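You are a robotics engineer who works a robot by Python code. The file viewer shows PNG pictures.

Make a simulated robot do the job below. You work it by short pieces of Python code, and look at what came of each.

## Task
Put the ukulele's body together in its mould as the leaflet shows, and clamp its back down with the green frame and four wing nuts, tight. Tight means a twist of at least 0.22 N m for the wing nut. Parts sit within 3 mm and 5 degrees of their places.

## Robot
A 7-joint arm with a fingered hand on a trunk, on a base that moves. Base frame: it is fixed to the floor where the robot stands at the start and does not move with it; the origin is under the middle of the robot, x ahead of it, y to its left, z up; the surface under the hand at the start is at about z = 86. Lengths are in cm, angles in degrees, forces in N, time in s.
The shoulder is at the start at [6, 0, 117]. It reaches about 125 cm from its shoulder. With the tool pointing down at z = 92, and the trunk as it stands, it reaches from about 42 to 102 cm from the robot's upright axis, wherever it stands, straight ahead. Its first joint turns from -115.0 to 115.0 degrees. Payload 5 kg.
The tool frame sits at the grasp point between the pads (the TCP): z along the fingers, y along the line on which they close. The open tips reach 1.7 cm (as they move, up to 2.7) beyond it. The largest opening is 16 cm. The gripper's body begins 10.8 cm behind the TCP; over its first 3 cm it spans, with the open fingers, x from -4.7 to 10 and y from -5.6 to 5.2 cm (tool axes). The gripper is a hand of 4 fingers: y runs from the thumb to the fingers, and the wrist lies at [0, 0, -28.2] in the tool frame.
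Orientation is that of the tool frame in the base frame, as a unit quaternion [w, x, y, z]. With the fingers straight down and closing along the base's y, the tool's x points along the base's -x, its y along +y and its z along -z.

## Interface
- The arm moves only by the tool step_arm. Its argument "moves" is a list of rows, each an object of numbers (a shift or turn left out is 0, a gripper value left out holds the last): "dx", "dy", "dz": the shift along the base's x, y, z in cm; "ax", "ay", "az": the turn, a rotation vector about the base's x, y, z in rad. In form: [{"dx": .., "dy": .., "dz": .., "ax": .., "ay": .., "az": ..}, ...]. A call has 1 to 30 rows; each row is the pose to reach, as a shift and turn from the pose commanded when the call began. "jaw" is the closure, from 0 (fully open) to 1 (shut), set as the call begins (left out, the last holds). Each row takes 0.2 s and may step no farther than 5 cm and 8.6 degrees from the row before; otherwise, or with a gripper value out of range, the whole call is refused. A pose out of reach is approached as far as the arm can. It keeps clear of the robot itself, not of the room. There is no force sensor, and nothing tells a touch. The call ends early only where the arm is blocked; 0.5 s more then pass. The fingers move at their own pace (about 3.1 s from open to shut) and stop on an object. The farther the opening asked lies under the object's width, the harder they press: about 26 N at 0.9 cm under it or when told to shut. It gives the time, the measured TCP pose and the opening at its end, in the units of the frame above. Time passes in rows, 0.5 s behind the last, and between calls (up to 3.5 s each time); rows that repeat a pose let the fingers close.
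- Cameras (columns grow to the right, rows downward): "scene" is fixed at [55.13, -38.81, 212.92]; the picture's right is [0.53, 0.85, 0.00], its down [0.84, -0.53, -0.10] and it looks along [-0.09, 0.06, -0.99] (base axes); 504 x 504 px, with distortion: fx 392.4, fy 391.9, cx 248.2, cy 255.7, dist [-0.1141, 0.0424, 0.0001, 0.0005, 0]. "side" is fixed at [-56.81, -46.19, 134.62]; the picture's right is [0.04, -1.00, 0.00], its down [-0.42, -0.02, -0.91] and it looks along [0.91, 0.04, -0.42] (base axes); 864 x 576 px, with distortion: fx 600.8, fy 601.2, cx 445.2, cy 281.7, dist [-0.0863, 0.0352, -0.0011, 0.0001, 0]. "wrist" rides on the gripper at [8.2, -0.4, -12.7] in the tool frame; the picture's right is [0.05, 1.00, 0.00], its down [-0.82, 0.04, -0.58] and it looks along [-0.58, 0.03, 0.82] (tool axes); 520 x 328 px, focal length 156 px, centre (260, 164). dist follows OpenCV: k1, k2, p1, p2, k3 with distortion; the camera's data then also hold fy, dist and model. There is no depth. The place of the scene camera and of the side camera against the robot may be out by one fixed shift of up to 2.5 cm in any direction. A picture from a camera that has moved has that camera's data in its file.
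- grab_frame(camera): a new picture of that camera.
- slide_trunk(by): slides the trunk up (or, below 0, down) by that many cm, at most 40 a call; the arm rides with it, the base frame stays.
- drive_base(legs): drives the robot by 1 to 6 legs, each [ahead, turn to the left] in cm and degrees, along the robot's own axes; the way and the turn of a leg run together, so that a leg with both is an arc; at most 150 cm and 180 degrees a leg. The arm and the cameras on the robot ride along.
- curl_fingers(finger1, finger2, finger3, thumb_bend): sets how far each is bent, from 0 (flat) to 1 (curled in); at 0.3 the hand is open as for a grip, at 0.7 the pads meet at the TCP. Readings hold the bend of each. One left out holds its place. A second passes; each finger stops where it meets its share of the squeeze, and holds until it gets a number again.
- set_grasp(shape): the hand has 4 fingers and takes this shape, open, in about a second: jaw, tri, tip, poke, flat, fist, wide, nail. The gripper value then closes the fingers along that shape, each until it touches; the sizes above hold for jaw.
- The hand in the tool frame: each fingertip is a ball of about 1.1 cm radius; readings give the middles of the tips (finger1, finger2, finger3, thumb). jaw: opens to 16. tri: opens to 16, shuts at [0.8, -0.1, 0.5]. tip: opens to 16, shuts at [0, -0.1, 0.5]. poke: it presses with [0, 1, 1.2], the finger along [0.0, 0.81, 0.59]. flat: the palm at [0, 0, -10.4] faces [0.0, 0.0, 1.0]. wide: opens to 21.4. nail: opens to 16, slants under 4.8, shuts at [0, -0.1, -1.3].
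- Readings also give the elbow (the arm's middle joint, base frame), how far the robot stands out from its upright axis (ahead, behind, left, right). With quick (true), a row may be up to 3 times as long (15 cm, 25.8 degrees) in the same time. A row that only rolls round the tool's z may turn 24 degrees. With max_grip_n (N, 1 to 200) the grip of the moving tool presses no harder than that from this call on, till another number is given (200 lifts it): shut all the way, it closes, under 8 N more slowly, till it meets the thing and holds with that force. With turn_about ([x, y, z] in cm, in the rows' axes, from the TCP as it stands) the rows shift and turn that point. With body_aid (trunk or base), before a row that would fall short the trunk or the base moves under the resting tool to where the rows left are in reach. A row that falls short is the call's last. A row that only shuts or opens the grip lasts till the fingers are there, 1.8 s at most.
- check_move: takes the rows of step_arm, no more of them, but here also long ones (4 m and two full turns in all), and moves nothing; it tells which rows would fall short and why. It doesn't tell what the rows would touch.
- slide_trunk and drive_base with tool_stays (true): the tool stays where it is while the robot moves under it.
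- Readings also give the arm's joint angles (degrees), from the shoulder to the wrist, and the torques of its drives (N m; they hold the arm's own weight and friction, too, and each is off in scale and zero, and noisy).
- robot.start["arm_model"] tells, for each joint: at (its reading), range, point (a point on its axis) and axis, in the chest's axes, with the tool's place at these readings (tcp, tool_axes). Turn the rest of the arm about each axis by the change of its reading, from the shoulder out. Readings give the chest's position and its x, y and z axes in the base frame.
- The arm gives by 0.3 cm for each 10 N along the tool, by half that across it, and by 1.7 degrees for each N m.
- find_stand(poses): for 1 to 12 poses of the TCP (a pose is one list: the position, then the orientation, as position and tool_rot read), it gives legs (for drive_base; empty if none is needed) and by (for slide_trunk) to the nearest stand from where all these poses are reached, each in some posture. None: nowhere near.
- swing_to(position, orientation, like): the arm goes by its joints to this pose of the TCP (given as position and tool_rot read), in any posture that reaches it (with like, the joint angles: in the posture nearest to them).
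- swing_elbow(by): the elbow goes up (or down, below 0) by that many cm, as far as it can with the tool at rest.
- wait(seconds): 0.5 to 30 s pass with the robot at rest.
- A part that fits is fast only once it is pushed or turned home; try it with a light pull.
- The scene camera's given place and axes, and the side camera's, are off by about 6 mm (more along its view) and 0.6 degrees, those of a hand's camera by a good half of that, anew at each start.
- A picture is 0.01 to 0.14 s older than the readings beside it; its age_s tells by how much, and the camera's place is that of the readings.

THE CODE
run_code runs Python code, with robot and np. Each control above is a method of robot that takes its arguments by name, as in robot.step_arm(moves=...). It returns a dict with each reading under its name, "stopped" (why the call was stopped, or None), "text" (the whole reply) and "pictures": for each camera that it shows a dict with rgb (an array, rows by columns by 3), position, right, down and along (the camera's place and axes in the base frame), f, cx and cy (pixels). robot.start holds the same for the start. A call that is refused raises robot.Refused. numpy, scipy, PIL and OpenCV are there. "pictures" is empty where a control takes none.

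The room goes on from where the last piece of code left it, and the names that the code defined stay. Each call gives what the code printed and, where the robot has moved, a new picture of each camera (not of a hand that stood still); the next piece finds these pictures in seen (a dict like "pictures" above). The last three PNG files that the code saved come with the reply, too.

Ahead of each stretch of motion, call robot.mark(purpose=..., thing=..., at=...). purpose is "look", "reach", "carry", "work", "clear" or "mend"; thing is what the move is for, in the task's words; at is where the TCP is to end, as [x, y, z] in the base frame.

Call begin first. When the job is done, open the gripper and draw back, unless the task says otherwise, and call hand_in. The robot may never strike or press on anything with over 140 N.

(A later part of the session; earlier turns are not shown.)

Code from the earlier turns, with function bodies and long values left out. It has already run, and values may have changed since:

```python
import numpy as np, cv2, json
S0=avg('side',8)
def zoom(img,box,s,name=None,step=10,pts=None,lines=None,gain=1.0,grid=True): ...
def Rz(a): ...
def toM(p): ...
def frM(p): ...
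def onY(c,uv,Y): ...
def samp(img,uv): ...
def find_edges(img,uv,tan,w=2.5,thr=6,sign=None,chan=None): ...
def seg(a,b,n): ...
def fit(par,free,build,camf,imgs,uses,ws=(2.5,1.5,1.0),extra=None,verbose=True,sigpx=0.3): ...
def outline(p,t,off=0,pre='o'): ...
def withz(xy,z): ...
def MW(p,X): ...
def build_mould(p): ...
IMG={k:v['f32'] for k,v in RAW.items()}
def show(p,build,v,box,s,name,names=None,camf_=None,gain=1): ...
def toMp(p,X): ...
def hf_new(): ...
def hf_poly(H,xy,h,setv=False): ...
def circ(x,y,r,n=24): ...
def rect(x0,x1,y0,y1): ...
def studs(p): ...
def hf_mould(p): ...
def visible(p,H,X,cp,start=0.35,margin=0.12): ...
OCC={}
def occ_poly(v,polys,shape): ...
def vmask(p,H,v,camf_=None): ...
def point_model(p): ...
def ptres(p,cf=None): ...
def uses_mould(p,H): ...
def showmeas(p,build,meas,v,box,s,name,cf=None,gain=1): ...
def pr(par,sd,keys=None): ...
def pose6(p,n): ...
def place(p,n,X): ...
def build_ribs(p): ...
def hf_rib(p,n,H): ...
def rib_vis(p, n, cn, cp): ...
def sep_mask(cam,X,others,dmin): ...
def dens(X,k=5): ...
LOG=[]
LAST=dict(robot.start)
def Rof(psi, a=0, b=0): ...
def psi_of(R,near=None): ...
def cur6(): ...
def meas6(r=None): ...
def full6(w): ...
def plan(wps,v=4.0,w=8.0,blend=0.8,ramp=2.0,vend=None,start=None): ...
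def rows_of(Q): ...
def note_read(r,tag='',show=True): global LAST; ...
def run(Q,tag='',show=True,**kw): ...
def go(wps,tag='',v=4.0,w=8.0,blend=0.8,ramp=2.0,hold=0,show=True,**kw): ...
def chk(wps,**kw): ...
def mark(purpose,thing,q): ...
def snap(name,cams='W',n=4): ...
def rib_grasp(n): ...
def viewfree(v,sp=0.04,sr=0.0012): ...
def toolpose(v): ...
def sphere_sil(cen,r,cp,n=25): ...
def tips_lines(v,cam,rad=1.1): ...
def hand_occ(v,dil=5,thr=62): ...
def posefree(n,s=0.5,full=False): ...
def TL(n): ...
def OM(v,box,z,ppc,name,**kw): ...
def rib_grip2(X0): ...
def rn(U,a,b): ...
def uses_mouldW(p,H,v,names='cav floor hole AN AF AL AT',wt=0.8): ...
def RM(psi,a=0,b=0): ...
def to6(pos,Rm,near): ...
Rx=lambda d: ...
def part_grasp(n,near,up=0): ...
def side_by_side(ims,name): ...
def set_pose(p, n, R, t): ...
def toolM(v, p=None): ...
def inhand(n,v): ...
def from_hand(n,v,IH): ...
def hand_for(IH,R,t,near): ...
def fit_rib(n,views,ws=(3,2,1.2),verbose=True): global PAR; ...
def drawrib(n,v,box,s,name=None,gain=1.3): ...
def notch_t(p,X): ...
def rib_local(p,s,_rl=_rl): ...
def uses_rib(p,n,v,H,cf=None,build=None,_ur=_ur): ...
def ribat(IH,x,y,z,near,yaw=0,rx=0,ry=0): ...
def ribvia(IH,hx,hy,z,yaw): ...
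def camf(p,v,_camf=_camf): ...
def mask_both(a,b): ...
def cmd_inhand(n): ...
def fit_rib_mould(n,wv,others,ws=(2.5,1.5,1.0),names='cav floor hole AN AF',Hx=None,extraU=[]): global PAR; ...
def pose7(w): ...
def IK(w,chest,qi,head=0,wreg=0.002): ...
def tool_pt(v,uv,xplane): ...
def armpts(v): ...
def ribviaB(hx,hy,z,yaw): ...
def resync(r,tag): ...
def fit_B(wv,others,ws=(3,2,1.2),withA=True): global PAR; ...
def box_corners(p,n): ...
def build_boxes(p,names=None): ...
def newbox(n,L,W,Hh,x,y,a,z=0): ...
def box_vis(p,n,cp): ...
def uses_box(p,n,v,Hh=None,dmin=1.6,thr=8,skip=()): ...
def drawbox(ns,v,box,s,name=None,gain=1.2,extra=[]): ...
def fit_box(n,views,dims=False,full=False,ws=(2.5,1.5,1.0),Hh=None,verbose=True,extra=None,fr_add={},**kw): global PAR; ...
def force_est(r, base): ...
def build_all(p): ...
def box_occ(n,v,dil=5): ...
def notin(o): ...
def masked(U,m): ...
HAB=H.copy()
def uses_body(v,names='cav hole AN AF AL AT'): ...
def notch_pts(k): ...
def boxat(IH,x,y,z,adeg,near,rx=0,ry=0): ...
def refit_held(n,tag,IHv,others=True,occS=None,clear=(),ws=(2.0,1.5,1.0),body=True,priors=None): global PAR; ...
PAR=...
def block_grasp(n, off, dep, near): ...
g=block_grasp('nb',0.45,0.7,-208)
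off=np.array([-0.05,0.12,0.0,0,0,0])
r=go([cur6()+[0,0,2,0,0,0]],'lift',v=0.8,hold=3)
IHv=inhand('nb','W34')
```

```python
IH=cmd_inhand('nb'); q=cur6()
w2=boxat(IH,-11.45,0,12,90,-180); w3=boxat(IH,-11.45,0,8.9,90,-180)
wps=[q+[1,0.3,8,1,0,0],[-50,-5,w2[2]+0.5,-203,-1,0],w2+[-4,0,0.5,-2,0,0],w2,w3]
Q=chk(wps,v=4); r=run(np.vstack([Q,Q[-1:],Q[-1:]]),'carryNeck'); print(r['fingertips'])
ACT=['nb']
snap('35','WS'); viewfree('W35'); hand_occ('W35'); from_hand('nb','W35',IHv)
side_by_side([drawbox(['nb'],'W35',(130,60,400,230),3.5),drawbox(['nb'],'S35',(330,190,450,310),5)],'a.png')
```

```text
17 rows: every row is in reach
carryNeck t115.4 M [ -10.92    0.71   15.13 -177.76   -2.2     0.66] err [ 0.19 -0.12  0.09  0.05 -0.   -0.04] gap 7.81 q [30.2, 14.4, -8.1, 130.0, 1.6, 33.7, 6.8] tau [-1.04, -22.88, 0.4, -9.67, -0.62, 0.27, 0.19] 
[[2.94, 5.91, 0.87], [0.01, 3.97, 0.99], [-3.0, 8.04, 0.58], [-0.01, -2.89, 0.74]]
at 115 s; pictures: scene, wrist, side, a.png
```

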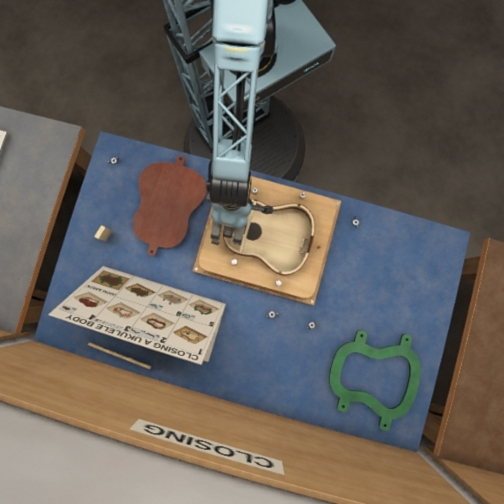

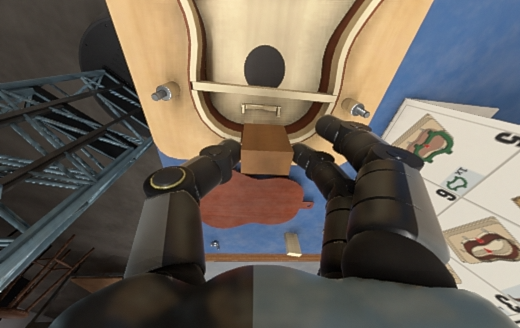

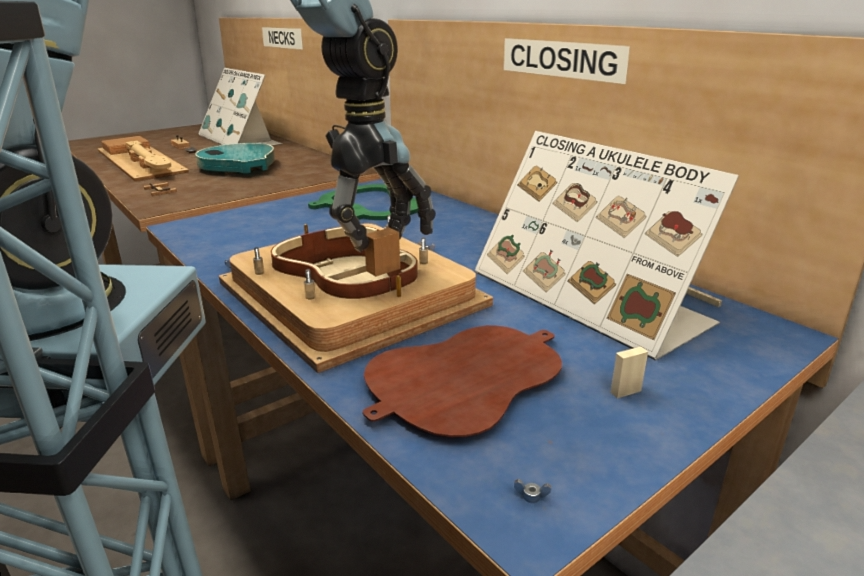

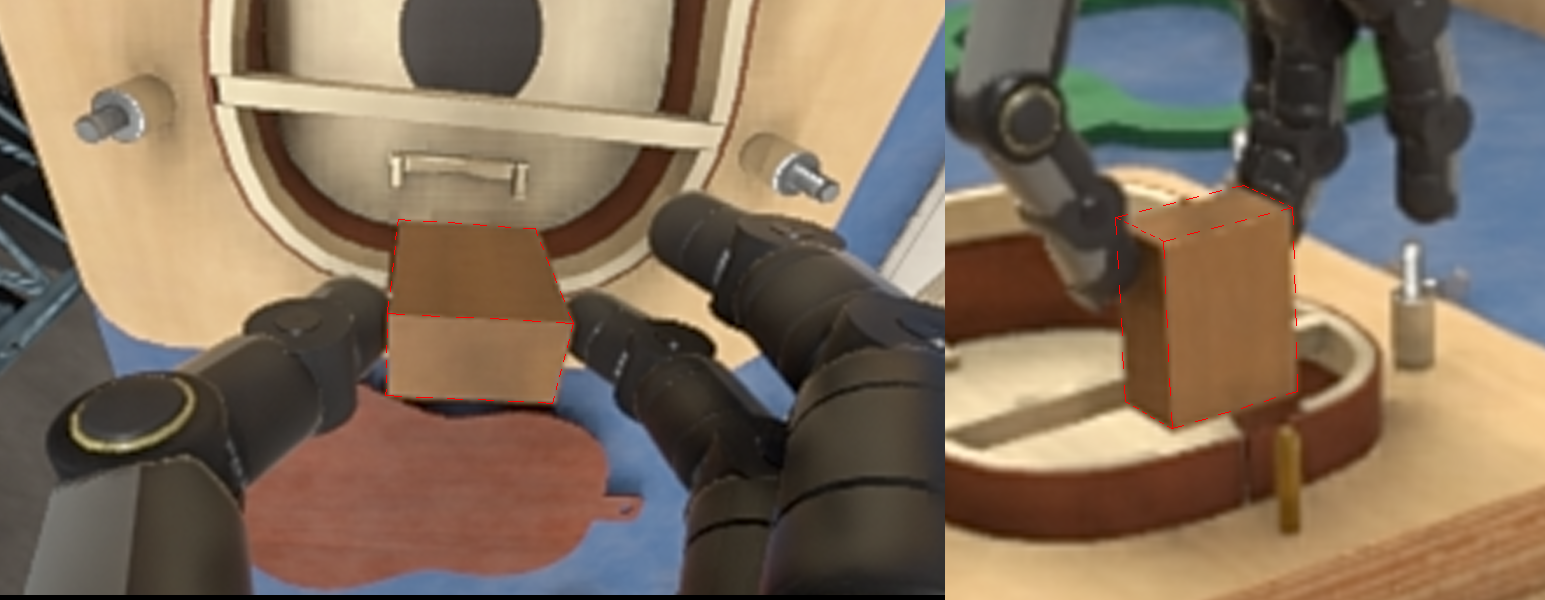

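```python
occ_poly('S35',[[(330,150),(440,150),(440,240),(402,240),(400,228),(378,224),(368,236),(368,252),(356,252),(330,215)]],S0['rgb'].shape)
def fit_held(n,tag,others=True,ws=(2.5,1.5,1.0),priors=None,hide=()):
    global PAR
    v='W'+tag; o=box_occ(n,v,3)
    for h_ in hide: o|=box_occ(h_,v,3)
    for w in ws:
        U=masked(uses_body(v),notin(o))+uses_box(PAR,n,v,dmin=1.3,thr=6)+(uses_box(PAR,n,'S'+tag,HAB,dmin=1.8) if others else [])
        fr={**posefree(n,0.5,True),**viewfree(v,0.12,0.002)}
        if priors: fr.update({n+k:(PAR[n+k],s) for k,s in priors.items()})
        PAR,sd,meas=fit(PAR,fr,build_all,camf,IMG,U,ws=(w,),verbose=False)
    print(n,'xyz',np.round([PAR[n+k] for k in 'xyz'],3),'deg',np.degrees([PAR[n+'a'],PAR[n+'rx'],PAR[n+'ry']]).round(2),'view',np.round([PAR[v+k] for k in('dx','dy','dz')],2)); return meas
fit_held('nb','35',hide=['sb'])
IH=cmd_inhand('nb'); IHv=inhand('nb','W35')
w1=boxat(IH,-11.55,0,7.0,89.5,-180); w2=boxat(IH,-11.68,0,2.85,89.5,-180); print(cur6(),w1,w2)
r=go([w1,w2],'lowerNeck',v=0.9,w=2,blend=0.3,hold=3); print(r['fingertips'])
snap('36','WS'); viewfree('W36'); hand_occ('W36'); from_hand('nb','W36',IHv); OCC['S36']=np.roll(OCC['S35'],33,0)
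fit_held('nb','36',hide=['sb'])
SEATN=np.array([(-11.15,2.55),(-10.22,2.55),(-10.22,-2.55),(-11.15,-2.55)])
c=camf(PAR,'W36')
side_by_side([drawbox(['nb'],'W36',(220,95,310,185),9,gain=1.3,extra=[(c.proj(MW(PAR,withz(SEATN,PAR['hf']+0.6))),(0,255,255))]),drawbox(['nb'],'S36',(340,220,440,310),7)],'a.png')
```

```text
nb xyz [-11.508  -0.103   8.856] deg [90.83 -0.12  0.43] view [-0.1   0.12 -0.09]
[ -11.114    0.829   15.034 -177.813   -2.194    0.704] [ -11.123    0.876   13.184 -179.134   -1.747    0.869] [ -11.253    0.876    9.034 -179.134   -1.747    0.869]
lowerNeck t117.8 M [ -11.14    0.64    9.22 -179.35   -2.04    0.76] err [ 0.11 -0.24  0.18 -0.22 -0.29 -0.11] gap 7.8 q [31.0, 20.9, -7.6, 131.5, 3.6, 26.0, 6.5] tau [-1.39, -25.57, -0.31, -7.59, -0.68, 0.24, 0.2] 
[[2.94, 5.91, 0.87], [0.01, 3.97, 0.99], [-3.0, 8.04, 0.58], [-0.01, -2.89, 0.74]]
nb xyz [-11.526  -0.128   2.842] deg [89.75 -0.88  0.16] view [ 0.05  0.04 -0.07]
at 118 s; pictures: scene, wrist, side, a.png
```

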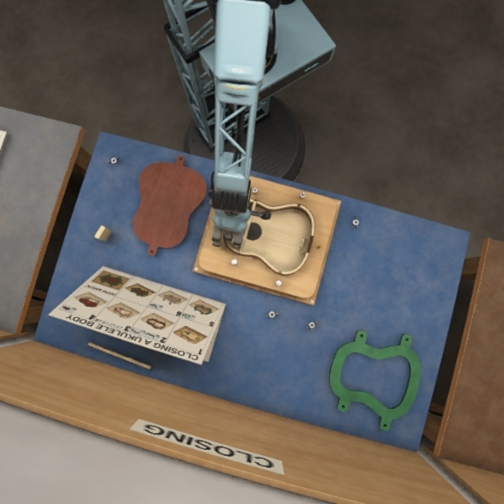

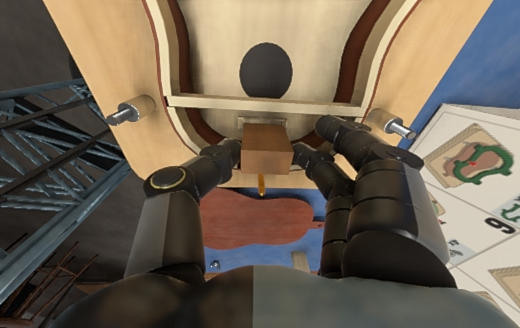

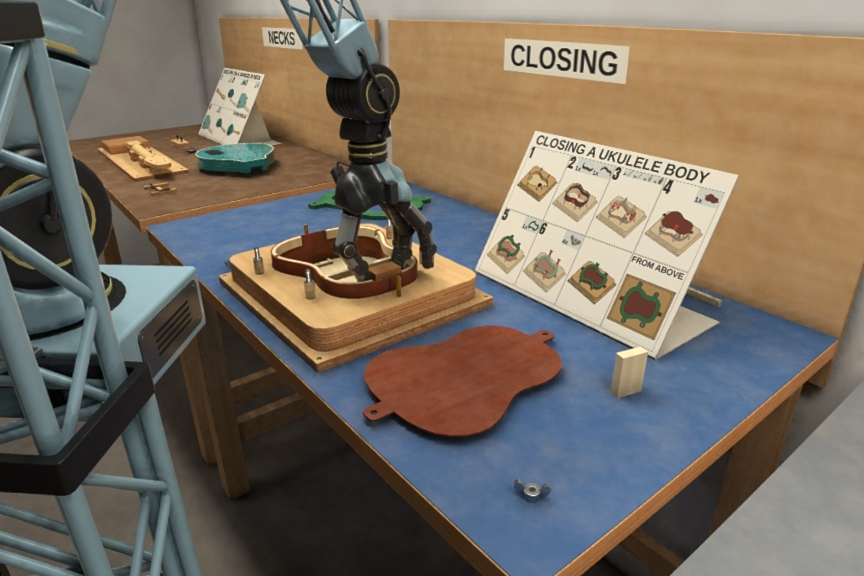

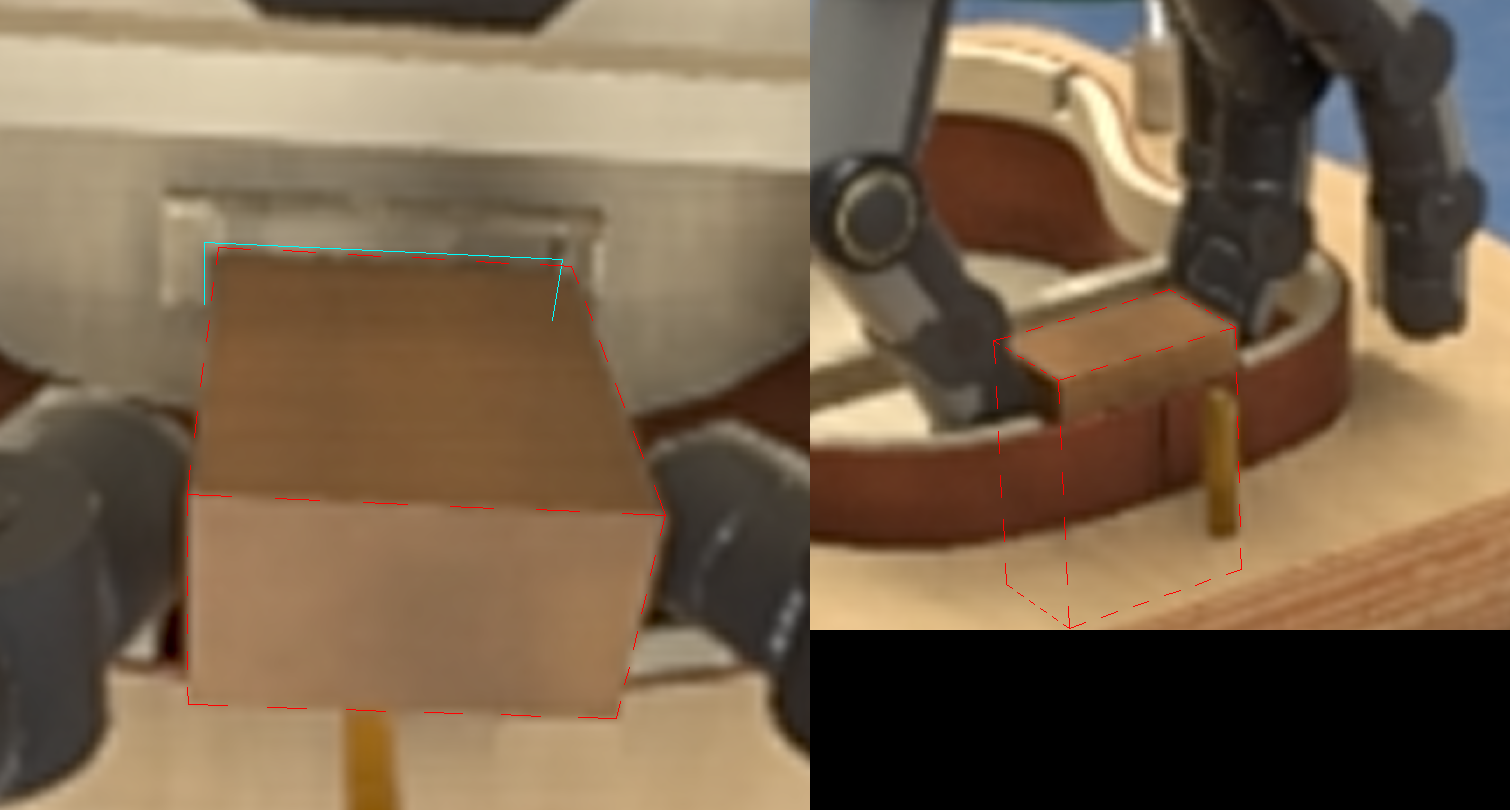

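```python
IH=cmd_inhand('nb'); IHv=inhand('nb','W36')
w=boxat(IH,-11.70,0.01,2.6,89.7,-180); print(cur6(),w)
r=go([w],'alignNeck',v=0.2,w=0.6,ramp=1,hold=3)
snap('37','WS'); viewfree('W37'); hand_occ('W37'); from_hand('nb','W37',IHv); OCC['S37']=OCC['S36']
fit_held('nb','37',hide=['sb'],ws=(1.5,1.0))
c=camf(PAR,'W37')
drawbox(['nb'],'W37',(225,105,300,145),10,'a.png',gain=1.3,extra=[(c.proj(MW(PAR,withz(SEATN,PAR['hf']+0.6))),(0,255,255))])
```

```text
[ -11.253    0.876    9.034 -179.134   -1.747    0.869] [ -11.331    0.997    8.789 -179.165   -1.584    1.75 ]
alignNeck t119.1 M [ -11.28    0.88    9.02 -179.35   -1.69    1.36] err [ 0.05 -0.12  0.23 -0.19 -0.11 -0.38] gap 7.81 q [30.2, 21.2, -8.1, 131.4, 2.9, 26.2, 7.3] tau [-0.47, -24.93, -0.07, -7.6, -0.63, 0.29, 0.21] 
nb xyz [-11.623   0.014   2.615] deg [89.75 -1.06  0.14] view [ 0.05 -0.06 -0.02]
at 119 s; pictures: scene, wrist, side, a.png
```

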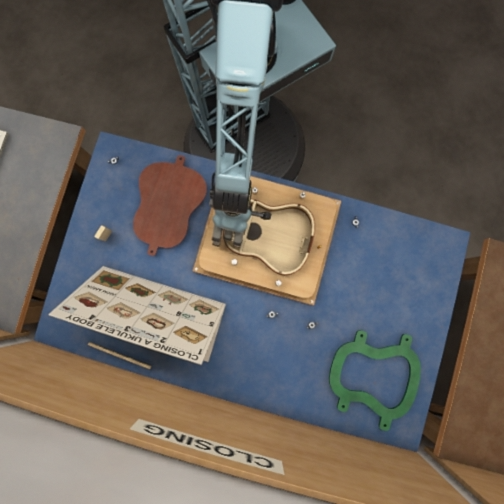

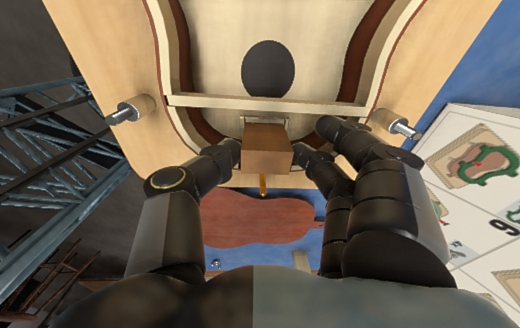

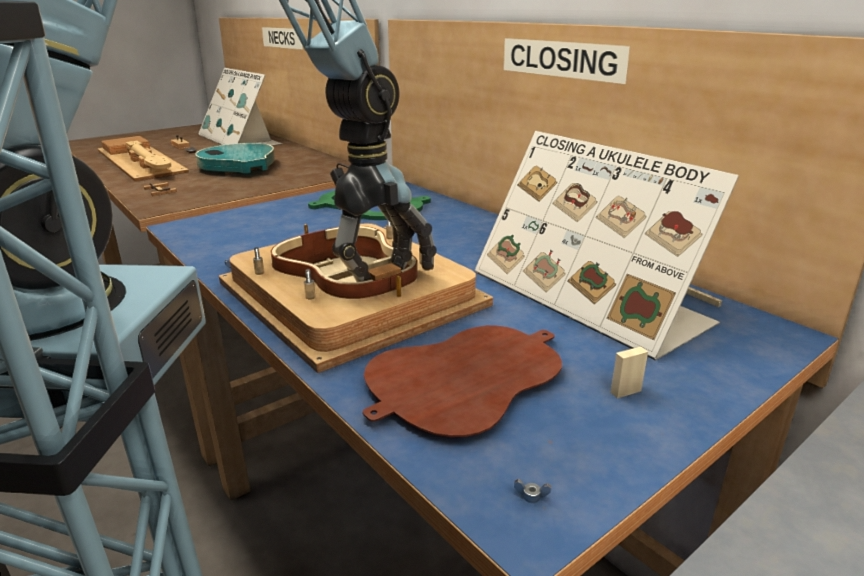

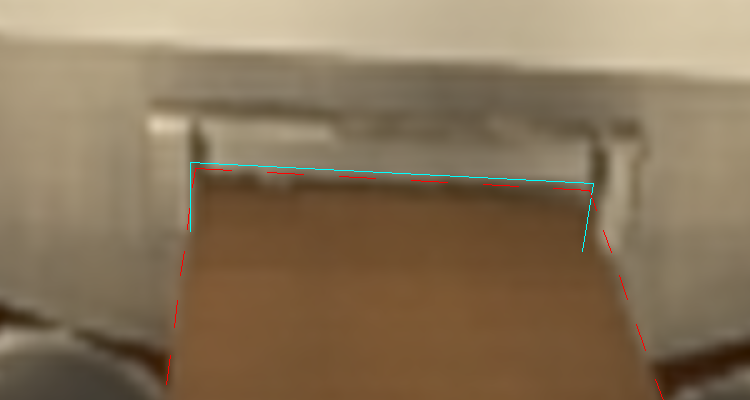

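```python
IHv=inhand('nb','W37'); q=cur6(); r0=LAST
r=run([q+[dx,dy,dz,0,0,db] for dx,dy,dz,db in[(0,0,-0.08,0.5),(0,0,-0.18,1.0),(0,0.02,-0.28,1.2),(0,-0.02,-0.4,1.2),(0,0,-0.55,1.2),(0,0,-0.7,1.0),(0,0,-0.8,1.0),(0,0,-0.82,1.0)]],'seatNeck'); print(force_est(r,r0),r['fingertips'])
snap('38','WS'); viewfree('W38'); hand_occ('W38'); from_hand('nb','W38',IHv); OCC['S38']=np.roll(OCC['S36'],5,0)
fit_held('nb','38',hide=['sb'],ws=(2.5,1.5,1.0))
side_by_side([drawbox(['nb'],'W38',(220,95,310,185),7,gain=1.3),zoom(IMG['S38'],(340,240,440,310),8)],'a.png')
```

```text
seatNeck t120.8 M [ -11.2     0.8     8.2  -179.31   -1.54    2.77] err [ 0.13 -0.2   0.23 -0.15  0.05  0.03] gap 7.8 q [30.1, 22.3, -7.4, 131.3, -0.5, 25.6, 11.2] tau [-0.04, -25.61, 0.41, -6.76, -0.81, 0.34, 0.29] 
[ 0.513 -0.333 -0.462] [[2.94, 5.91, 0.87], [0.01, 3.97, 0.99], [-3.0, 8.04, 0.58], [-0.01, -2.89, 0.74]]
nb xyz [-11.918  -0.011   1.83 ] deg [90.06  1.64  0.13] view [0.08 0.   0.04]
at 121 s; pictures: scene, wrist, side, a.png
```

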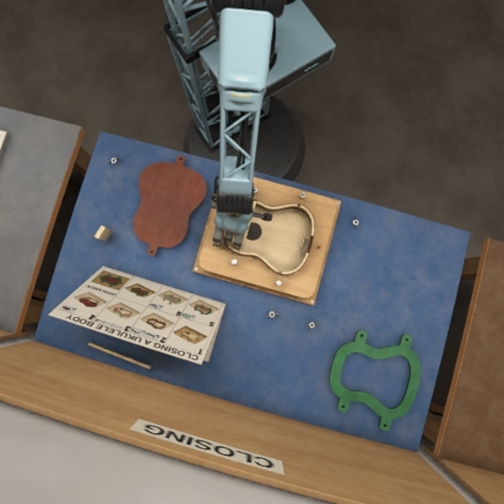

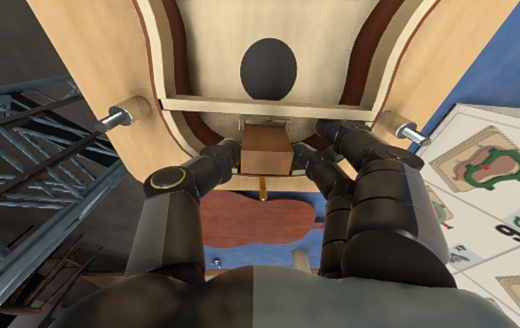

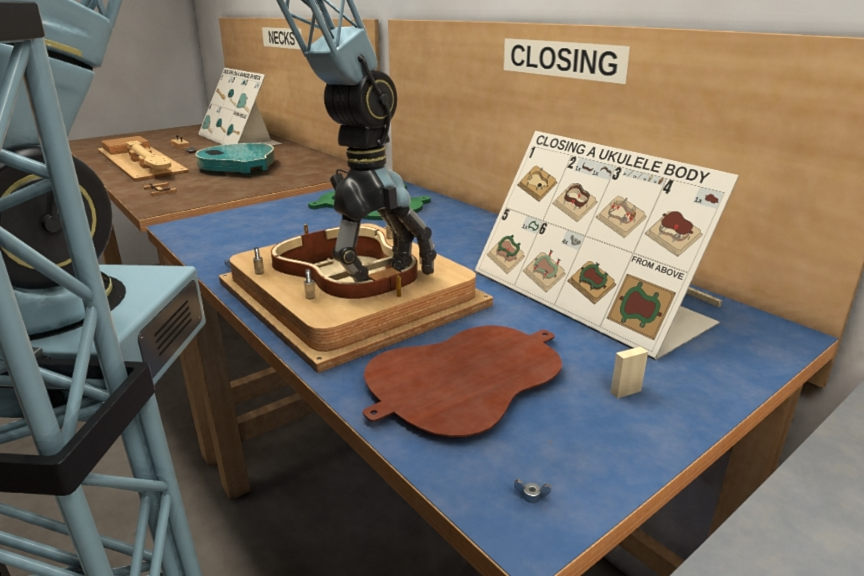

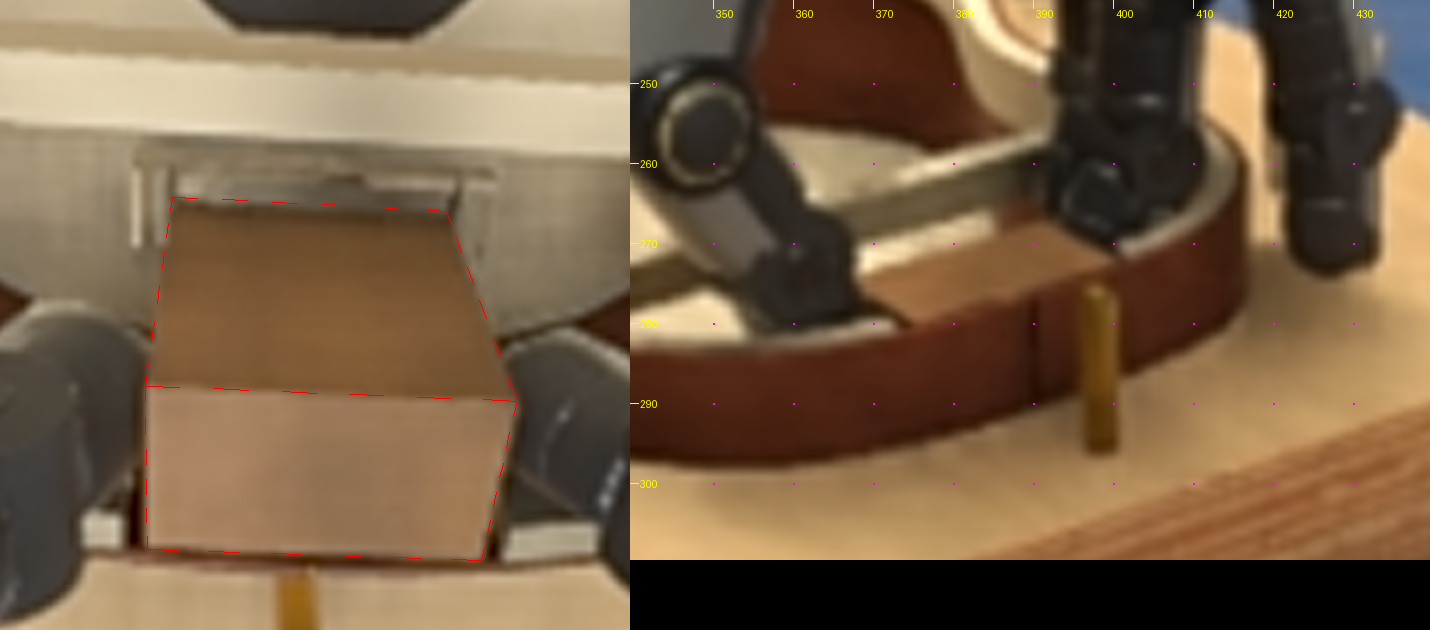

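```python
q=cur6(); mark('clear','neck block',q+[0,0,6,0,0,0])
r=robot.curl_fingers(finger2=0.52,thumb_bend=0.58); note_read(r,'open'); print(r['fingertips'],r['bend'])
snap('39','W',2)
L=rib_local(PAR,1); print(L['li'][:8,:2].T)
PAR.update(tbL=4.15,tbW=1.5,tbH=6.44); fit_box('tb',['W32','S'],ws=(2,1.2))
def block_grasp2(n,off,dep,near,yoff):
    R,t=pose6(PAR,n); ps=np.degrees(PAR[n+'a'])-90; ps+=180*np.round((near-ps)/180); Rt=RM(ps)
    return np.r_[t[:2]+off*Rt[:2,0]-yoff*Rt[:2,1],PAR[n+'H']-dep+0.8,ps,0,0]
g=block_grasp2('tb',0.3,0.75,-196,0.45); print(g)
zoom(IMG['W39'],(190,95,340,195),5,'a.png',gain=1.4)
```

```text
open t122.1 M [ -11.04    0.54    8.25 -179.82   -1.42    2.74] err [ 0.29 -0.45  0.28 -0.66  0.17 -0.01] gap 8.63 q [30.0, 22.3, -7.5, 131.0, -0.4, 25.8, 11.5] tau [-0.51, -23.05, -1.38, -0.15, -1.38, 2.7, -0.08] 
[[2.94, 5.73, 0.84], [-0.03, 4.47, 1.0], [-3.0, 8.04, 0.58], [0.07, -4.01, 0.56]] [0.47, 0.52, 0.35, 0.58]
[[12.63  12.581 12.521 12.448 12.362 12.261 12.144 12.011]
 [ 2.947  3.398  3.848  4.298  4.745  5.19   5.628  6.058]]
{'tbx': (-51.017, 0.004), 'tby': (-13.644, 0.005), 'tba': (1.288, 0.003)}
[ -50.603  -13.296    6.49  -196.214    0.       0.   ]
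at 122 s; pictures: scene, wrist, side, a.png
```

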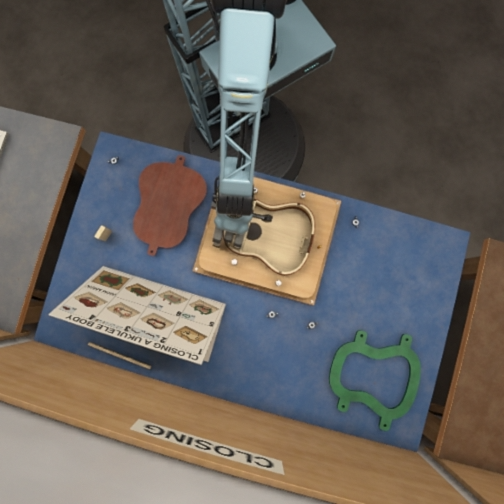

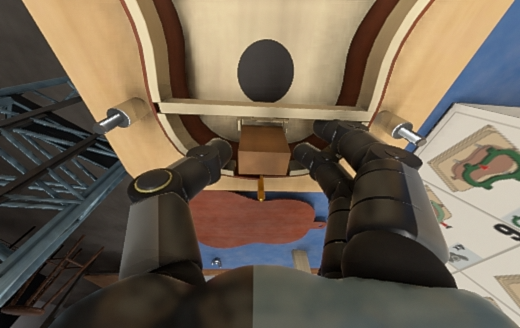

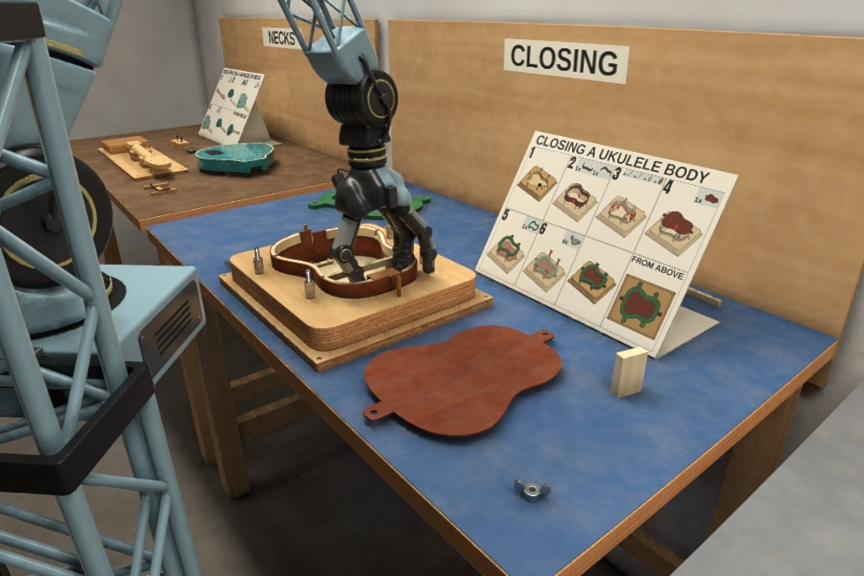

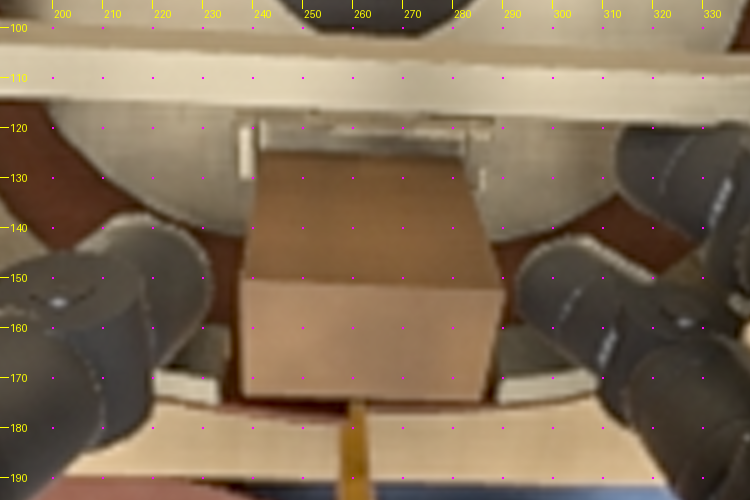

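```python
snap('39','S'); print(force_est(LAST,LOG[-2]))
side_by_side([zoom(IMG['S38'],(262,215,432,305),5),zoom(IMG['S39'],(262,215,432,305),5)],'a.png')
```

```text
[ 7.919 -3.808  1.684]
at 122 s; pictures: a.png
```

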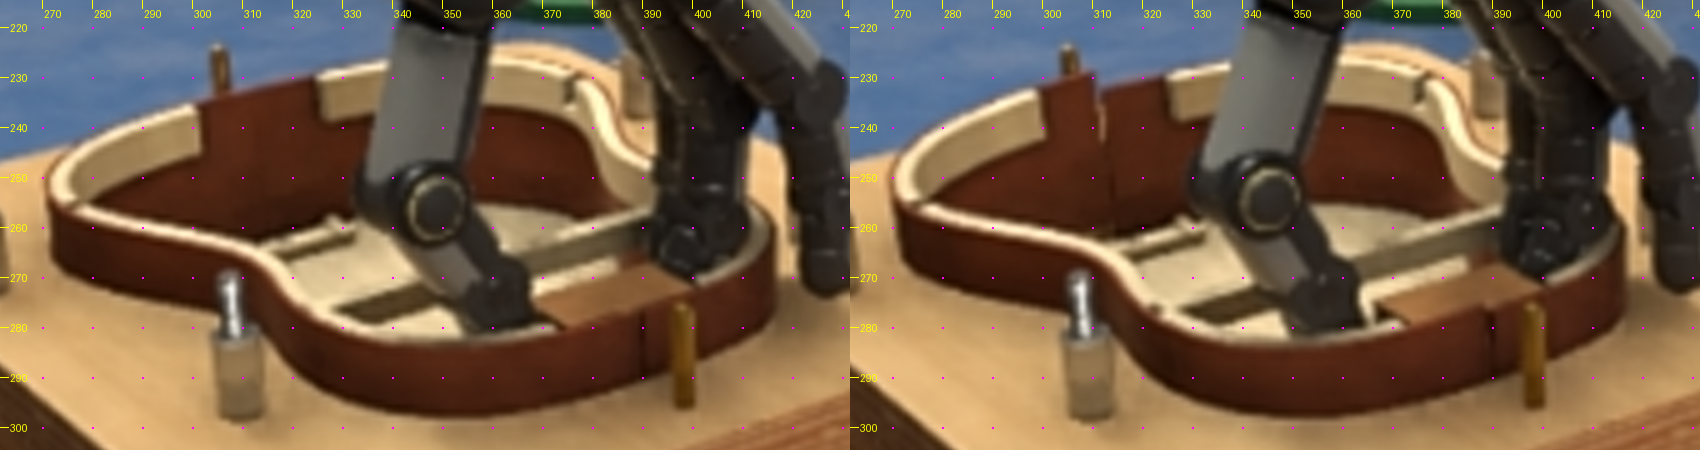

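```python
base38=LOG[-2]
mark('mend','second rib (side): take the thumb off it',cur6())
r=robot.curl_fingers(thumb_bend=0.63); note_read(r,'thumb'); print(r['fingertips'],r['bend'],force_est(r,base38))
snap('40','WS',2)
side_by_side([zoom(IMG['S40'],(262,215,432,305),5),zoom(IMG['W40'],(190,95,340,195),4.5,gain=1.4)],'a.png')
```

```text
thumb t123.0 M [ -11.25    0.89    8.19 -179.31   -1.54    2.77] err [ 0.08 -0.1   0.22 -0.15  0.05  0.03] gap 7.51 q [30.1, 22.3, -7.4, 131.3, -0.5, 25.5, 11.2] tau [-0.2, -26.49, 0.11, -6.96, -0.85, 0.19, 0.03] 
[[2.94, 5.73, 0.84], [-0.03, 4.47, 1.0], [-3.0, 8.04, 0.58], [-0.04, -2.69, 0.43]] [0.46, 0.52, 0.35, 0.63] [-0.146  0.291 -1.159]
at 123 s; pictures: scene, wrist, side, a.png
```

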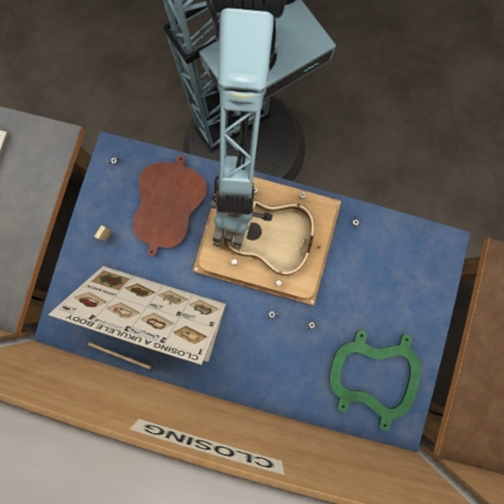

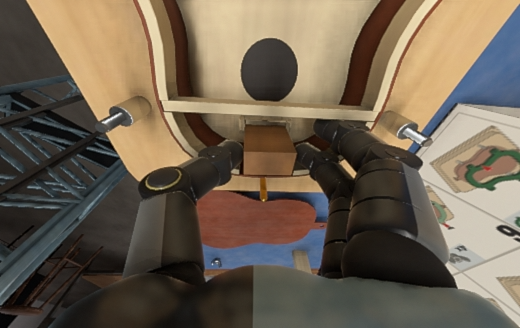

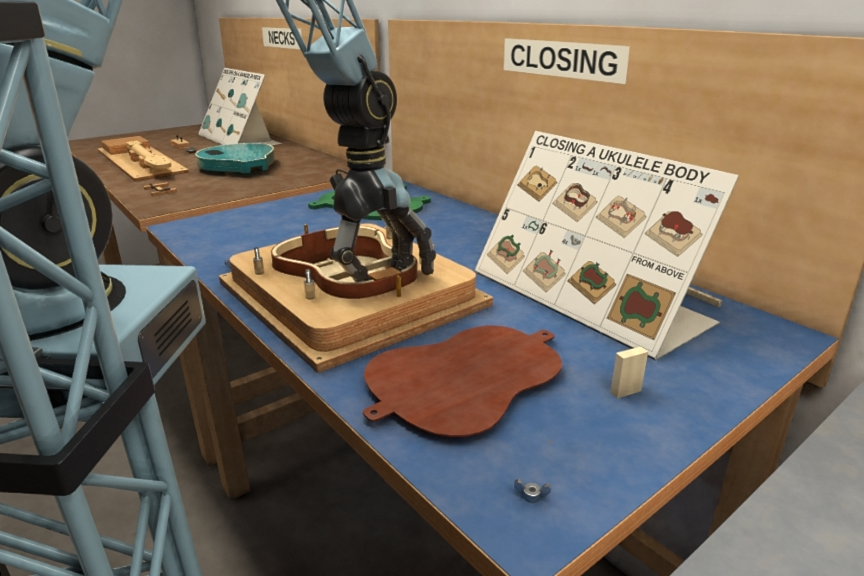

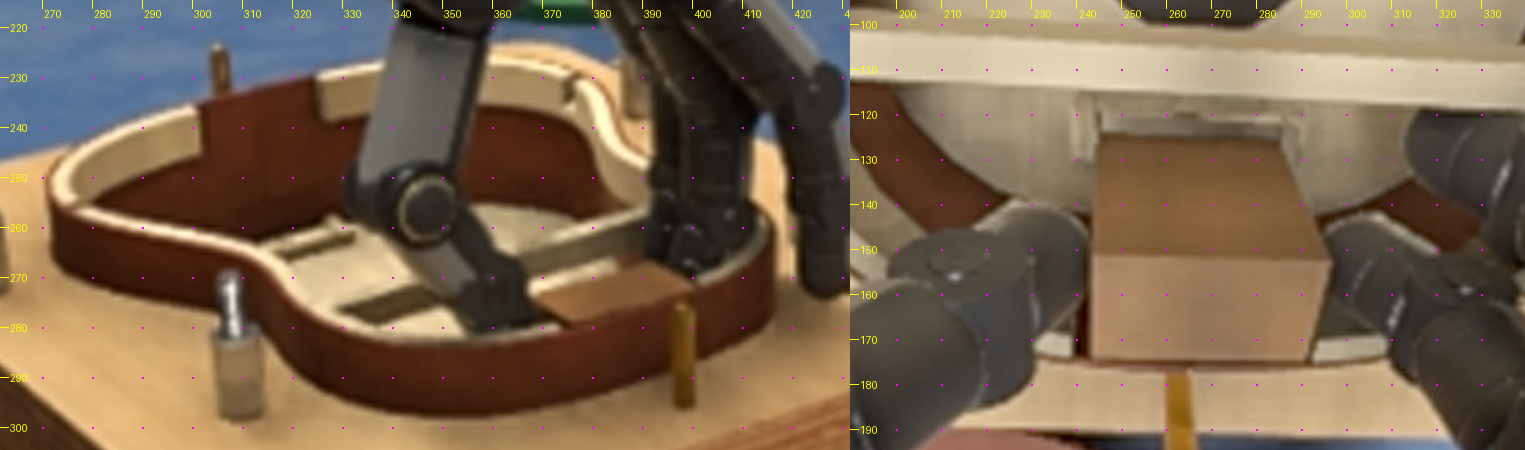

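```python
r=robot.curl_fingers(thumb_bend=0.612); note_read(r,'thumb'); print(r['fingertips'],r['bend'],force_est(r,base38))
q=cur6(); mark('clear','neck block',q+[0,0,6,0,0,0])
r=go([q+[0.05,-0.05,1.2,0,0,0],q+[0.05,-0.05,5.5,0,0,0]],'up',v=1.0,blend=0.3)
snap('41','WS',3)
side_by_side([zoom(IMG['S41'],(262,215,432,305),5),zoom(IMG['W41'],(190,75,340,175),4.5,gain=1.4)],'a.png')
```

```text
thumb t124.3 M [ -11.24    0.89    8.18 -179.35   -1.53    2.77] err [ 0.09 -0.1   0.21 -0.19  0.05  0.02] gap 7.56 q [30.1, 22.3, -7.4, 131.3, -0.5, 25.6, 11.3] tau [-0.45, -26.62, 0.06, -7.89, -0.65, 0.11, 0.16] 
[[2.94, 5.73, 0.84], [-0.07, 4.35, 0.99], [-3.0, 8.04, 0.58], [-0.05, -2.83, 0.49]] [0.47, 0.53, 0.35, 0.63] [-0.796  0.343 -1.948]
up t126.4 M [ -11.1     0.7    13.55 -179.31   -1.64    2.81] err [ 0.18 -0.25  0.08 -0.15 -0.06  0.07] gap 7.56 q [29.3, 16.5, -8.2, 130.0, -1.3, 32.7, 11.5] tau [-0.53, -22.28, -0.37, -9.35, -0.68, 0.5, 0.14]
at 126 s; pictures: scene, wrist, side, a.png
```

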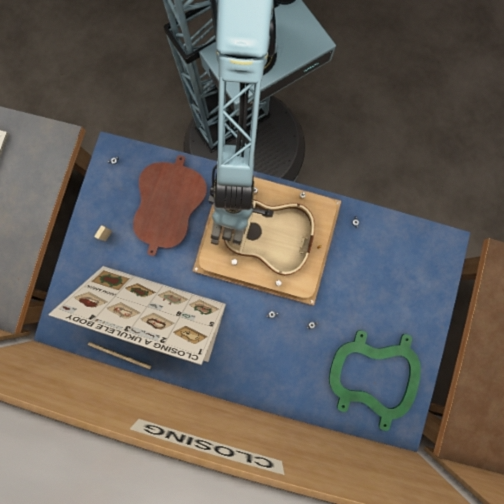

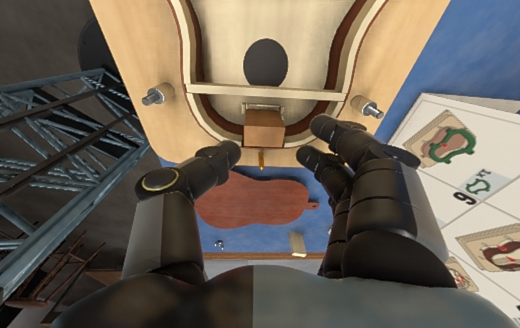

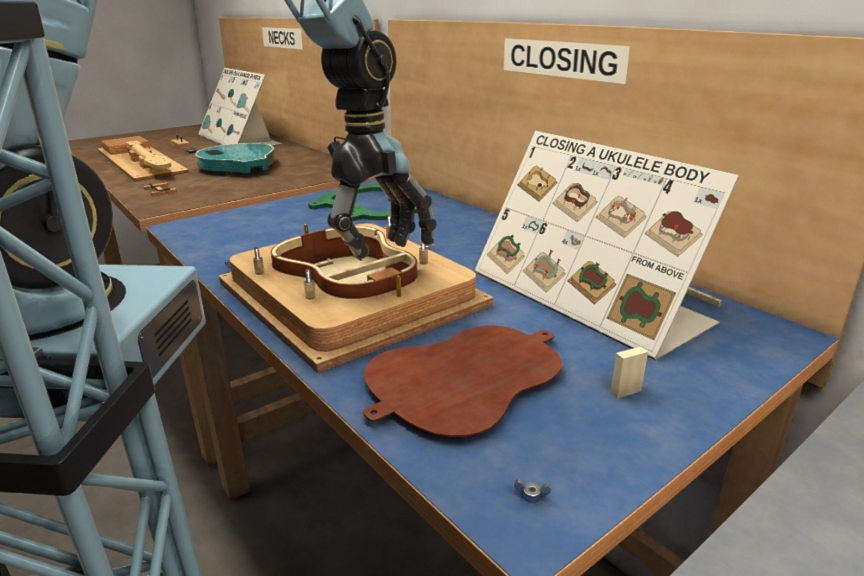

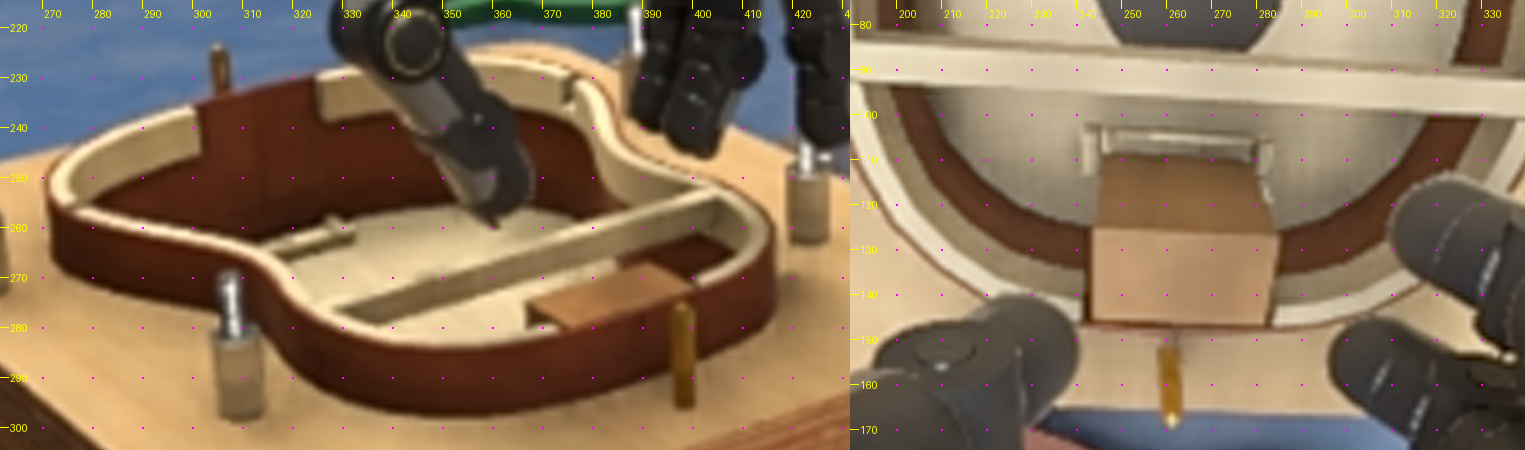

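```python
PAR.update(nbx=-11.74,nby=-0.03,nbz=PAR['hf'],nba=np.pi/2,nbrx=0,nbry=0)
g=block_grasp2('tb',0.3,0.7,-196,0.85); h=g+[0,0,2.9,0,0,0]; print(g)
mark('reach','tail block',g)
wps=[[-20,-2,14,-183,0,1],[h[0]+4,h[1]+1,12.5,h[3]+2],h]
Q=chk(wps,v=4.5); r=run(np.vstack([Q,Q[-1:],Q[-1:]]),'overTail'); print(r['fingertips'])
snap('42','W'); hand_occ('W42'); viewfree('W42')
fit_box('tb',['W42'],fr_add={'tbL':(4.15,.1),'tbW':(1.5,.1)},ws=(3,2,1.2)); g=block_grasp2('tb',0.3,0.7,-196,0.85); Rt,tt=toolM('W42'); print(g,tt,tt-cur6()[:3])
drawbox(['tb'],'W42',(190,100,340,190),5,'a.png',extra=tips_lines('W42',camf(PAR,'W42')))
```

```text
[ -50.492  -12.911    6.54  -196.214    0.       0.   ]
12 rows: every row is in reach
overTail t129.5 M [ -50.31  -13.11    9.57 -196.01   -0.1     0.06] err [ 0.18 -0.2   0.13  0.2  -0.1   0.06] gap 7.52 q [65.7, 37.7, -13.1, 99.5, 11.7, 44.1, -20.2] tau [-1.96, -38.08, -1.4, -10.42, -0.59, 0.4, 0.26] 
[[3.03, 5.38, 0.93], [-0.07, 4.63, 0.62], [-3.0, 8.04, 0.58], [-0.03, -3.12, 0.31]]
{'tbx': (-51.053, 0.009), 'tby': (-13.633, 0.007), 'tba': (1.298, 0.007), 'tbL': (4.163, 0.015), 'tbW': (1.522, 0.017)}
[ -50.535  -12.895    6.54  -195.62     0.       0.   ] [-50.296 -13.164   9.543] [ 0.196 -0.253  0.103]
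at 130 s; pictures: scene, wrist, side, a.png
```

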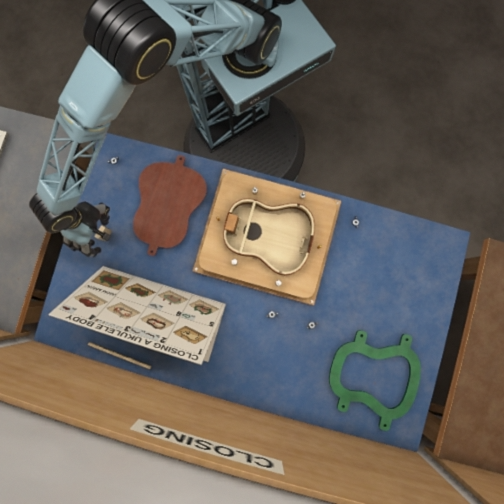

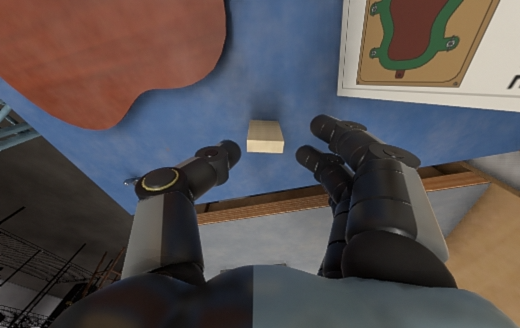

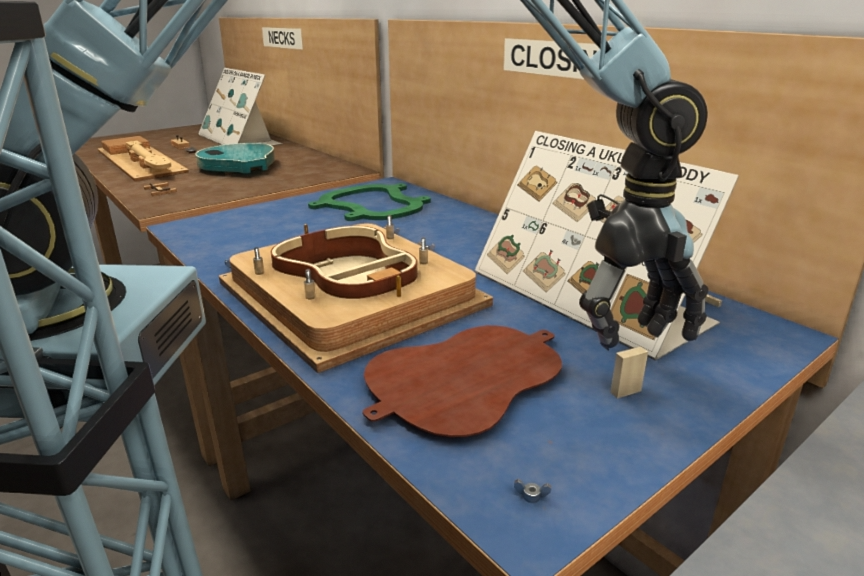

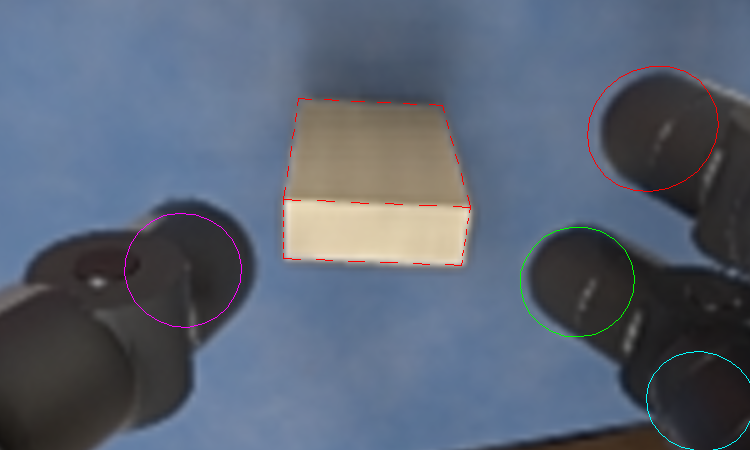

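```python
g=block_grasp2('tb',0.25,0.95,-196,0.93)
r=go([g-[0.16,-0.2,0.08,0,0,0]],'downTail',v=1.0,hold=2)
snap('43','W',3); hand_occ('W43'); fit_box('tb',['W43'],ws=(2,1.2),verbose=False); print(hand_for(inhand('tb','W43'),Rz(np.pi/2),np.zeros(3),-180))
d=hand_for(inhand('tb','W43'),Rz(np.pi/2),np.zeros(3),-180)
if 0.1<d[0]<0.42:
    r=robot.curl_fingers(finger2=0.68,thumb_bend=0.69); note_read(r,'pinch'); print(r['fingertips'],r['bend'])
    q=cur6(); mark('carry','tail block',[11.2,0,8.1])
    r=run([q]*5+[q+[0,0,z,0,0,0] for z in(0.3,0.9,1.6,2.0,2.0,2.0)],'lift'); print(r['fingertips'],r['bend'])
    snap('44','WS'); hand_occ('W44'); from_hand('tb','W44',inhand('tb','W43'))
    occ_poly('S44',[[(575,250),(625,250),(625,355),(600,360),(575,330)],[(640,250),(715,250),(715,360),(646,360)]],S0['rgb'].shape)
    side_by_side([drawbox(['tb'],'W44',(210,100,330,200),6),drawbox(['tb'],'S44',(580,310,690,410),6)],'a.png')
```

```text
downTail t131.2 M [ -50.63  -12.73    6.3  -195.54   -0.05   -0.1 ] err [ 0.09 -0.13  0.09  0.08 -0.05 -0.1 ] gap 7.52 q [66.5, 40.0, -12.4, 100.3, 12.2, 41.1, -21.4] tau [-0.42, -38.94, -2.44, -9.37, -0.61, 0.33, 0.14] 
[   0.323    0.991    6.337 -179.761    0.027   -0.1  ]
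pinch t132.5 M [ -50.57  -12.74    6.31 -195.43   -0.21   -0.15] err [ 0.15 -0.13  0.1   0.19 -0.21 -0.15] gap 6.34 q [66.5, 39.9, -12.4, 100.3, 12.2, 41.1, -21.5] tau [-0.68, -36.06, -1.3, -8.91, -0.56, 0.06, 0.22] 
[[3.03, 5.38, 0.93], [0.02, 4.32, 0.92], [-3.0, 8.04, 0.58], [-0.1, -1.86, 0.6]] [0.48, 0.53, 0.35, 0.69]
lift t134.8 M [ -50.51  -12.81    8.21 -195.43   -0.05   -0.1 ] err [ 0.21 -0.21 -0.    0.19 -0.05 -0.1 ] gap 5.91 q [66.2, 38.5, -12.8, 100.0, 11.8, 42.8, -21.1] tau [-0.81, -37.12, -1.75, -10.38, -0.64, 0.36, 0.16] 
[[3.03, 5.38, 0.93], [-0.01, 4.76, 1.02], [-3.0, 8.04, 0.58], [0.06, -1.27, 0.34]] [0.48, 0.51, 0.35, 0.69]
at 135 s; pictures: scene, wrist, side, a.png
```

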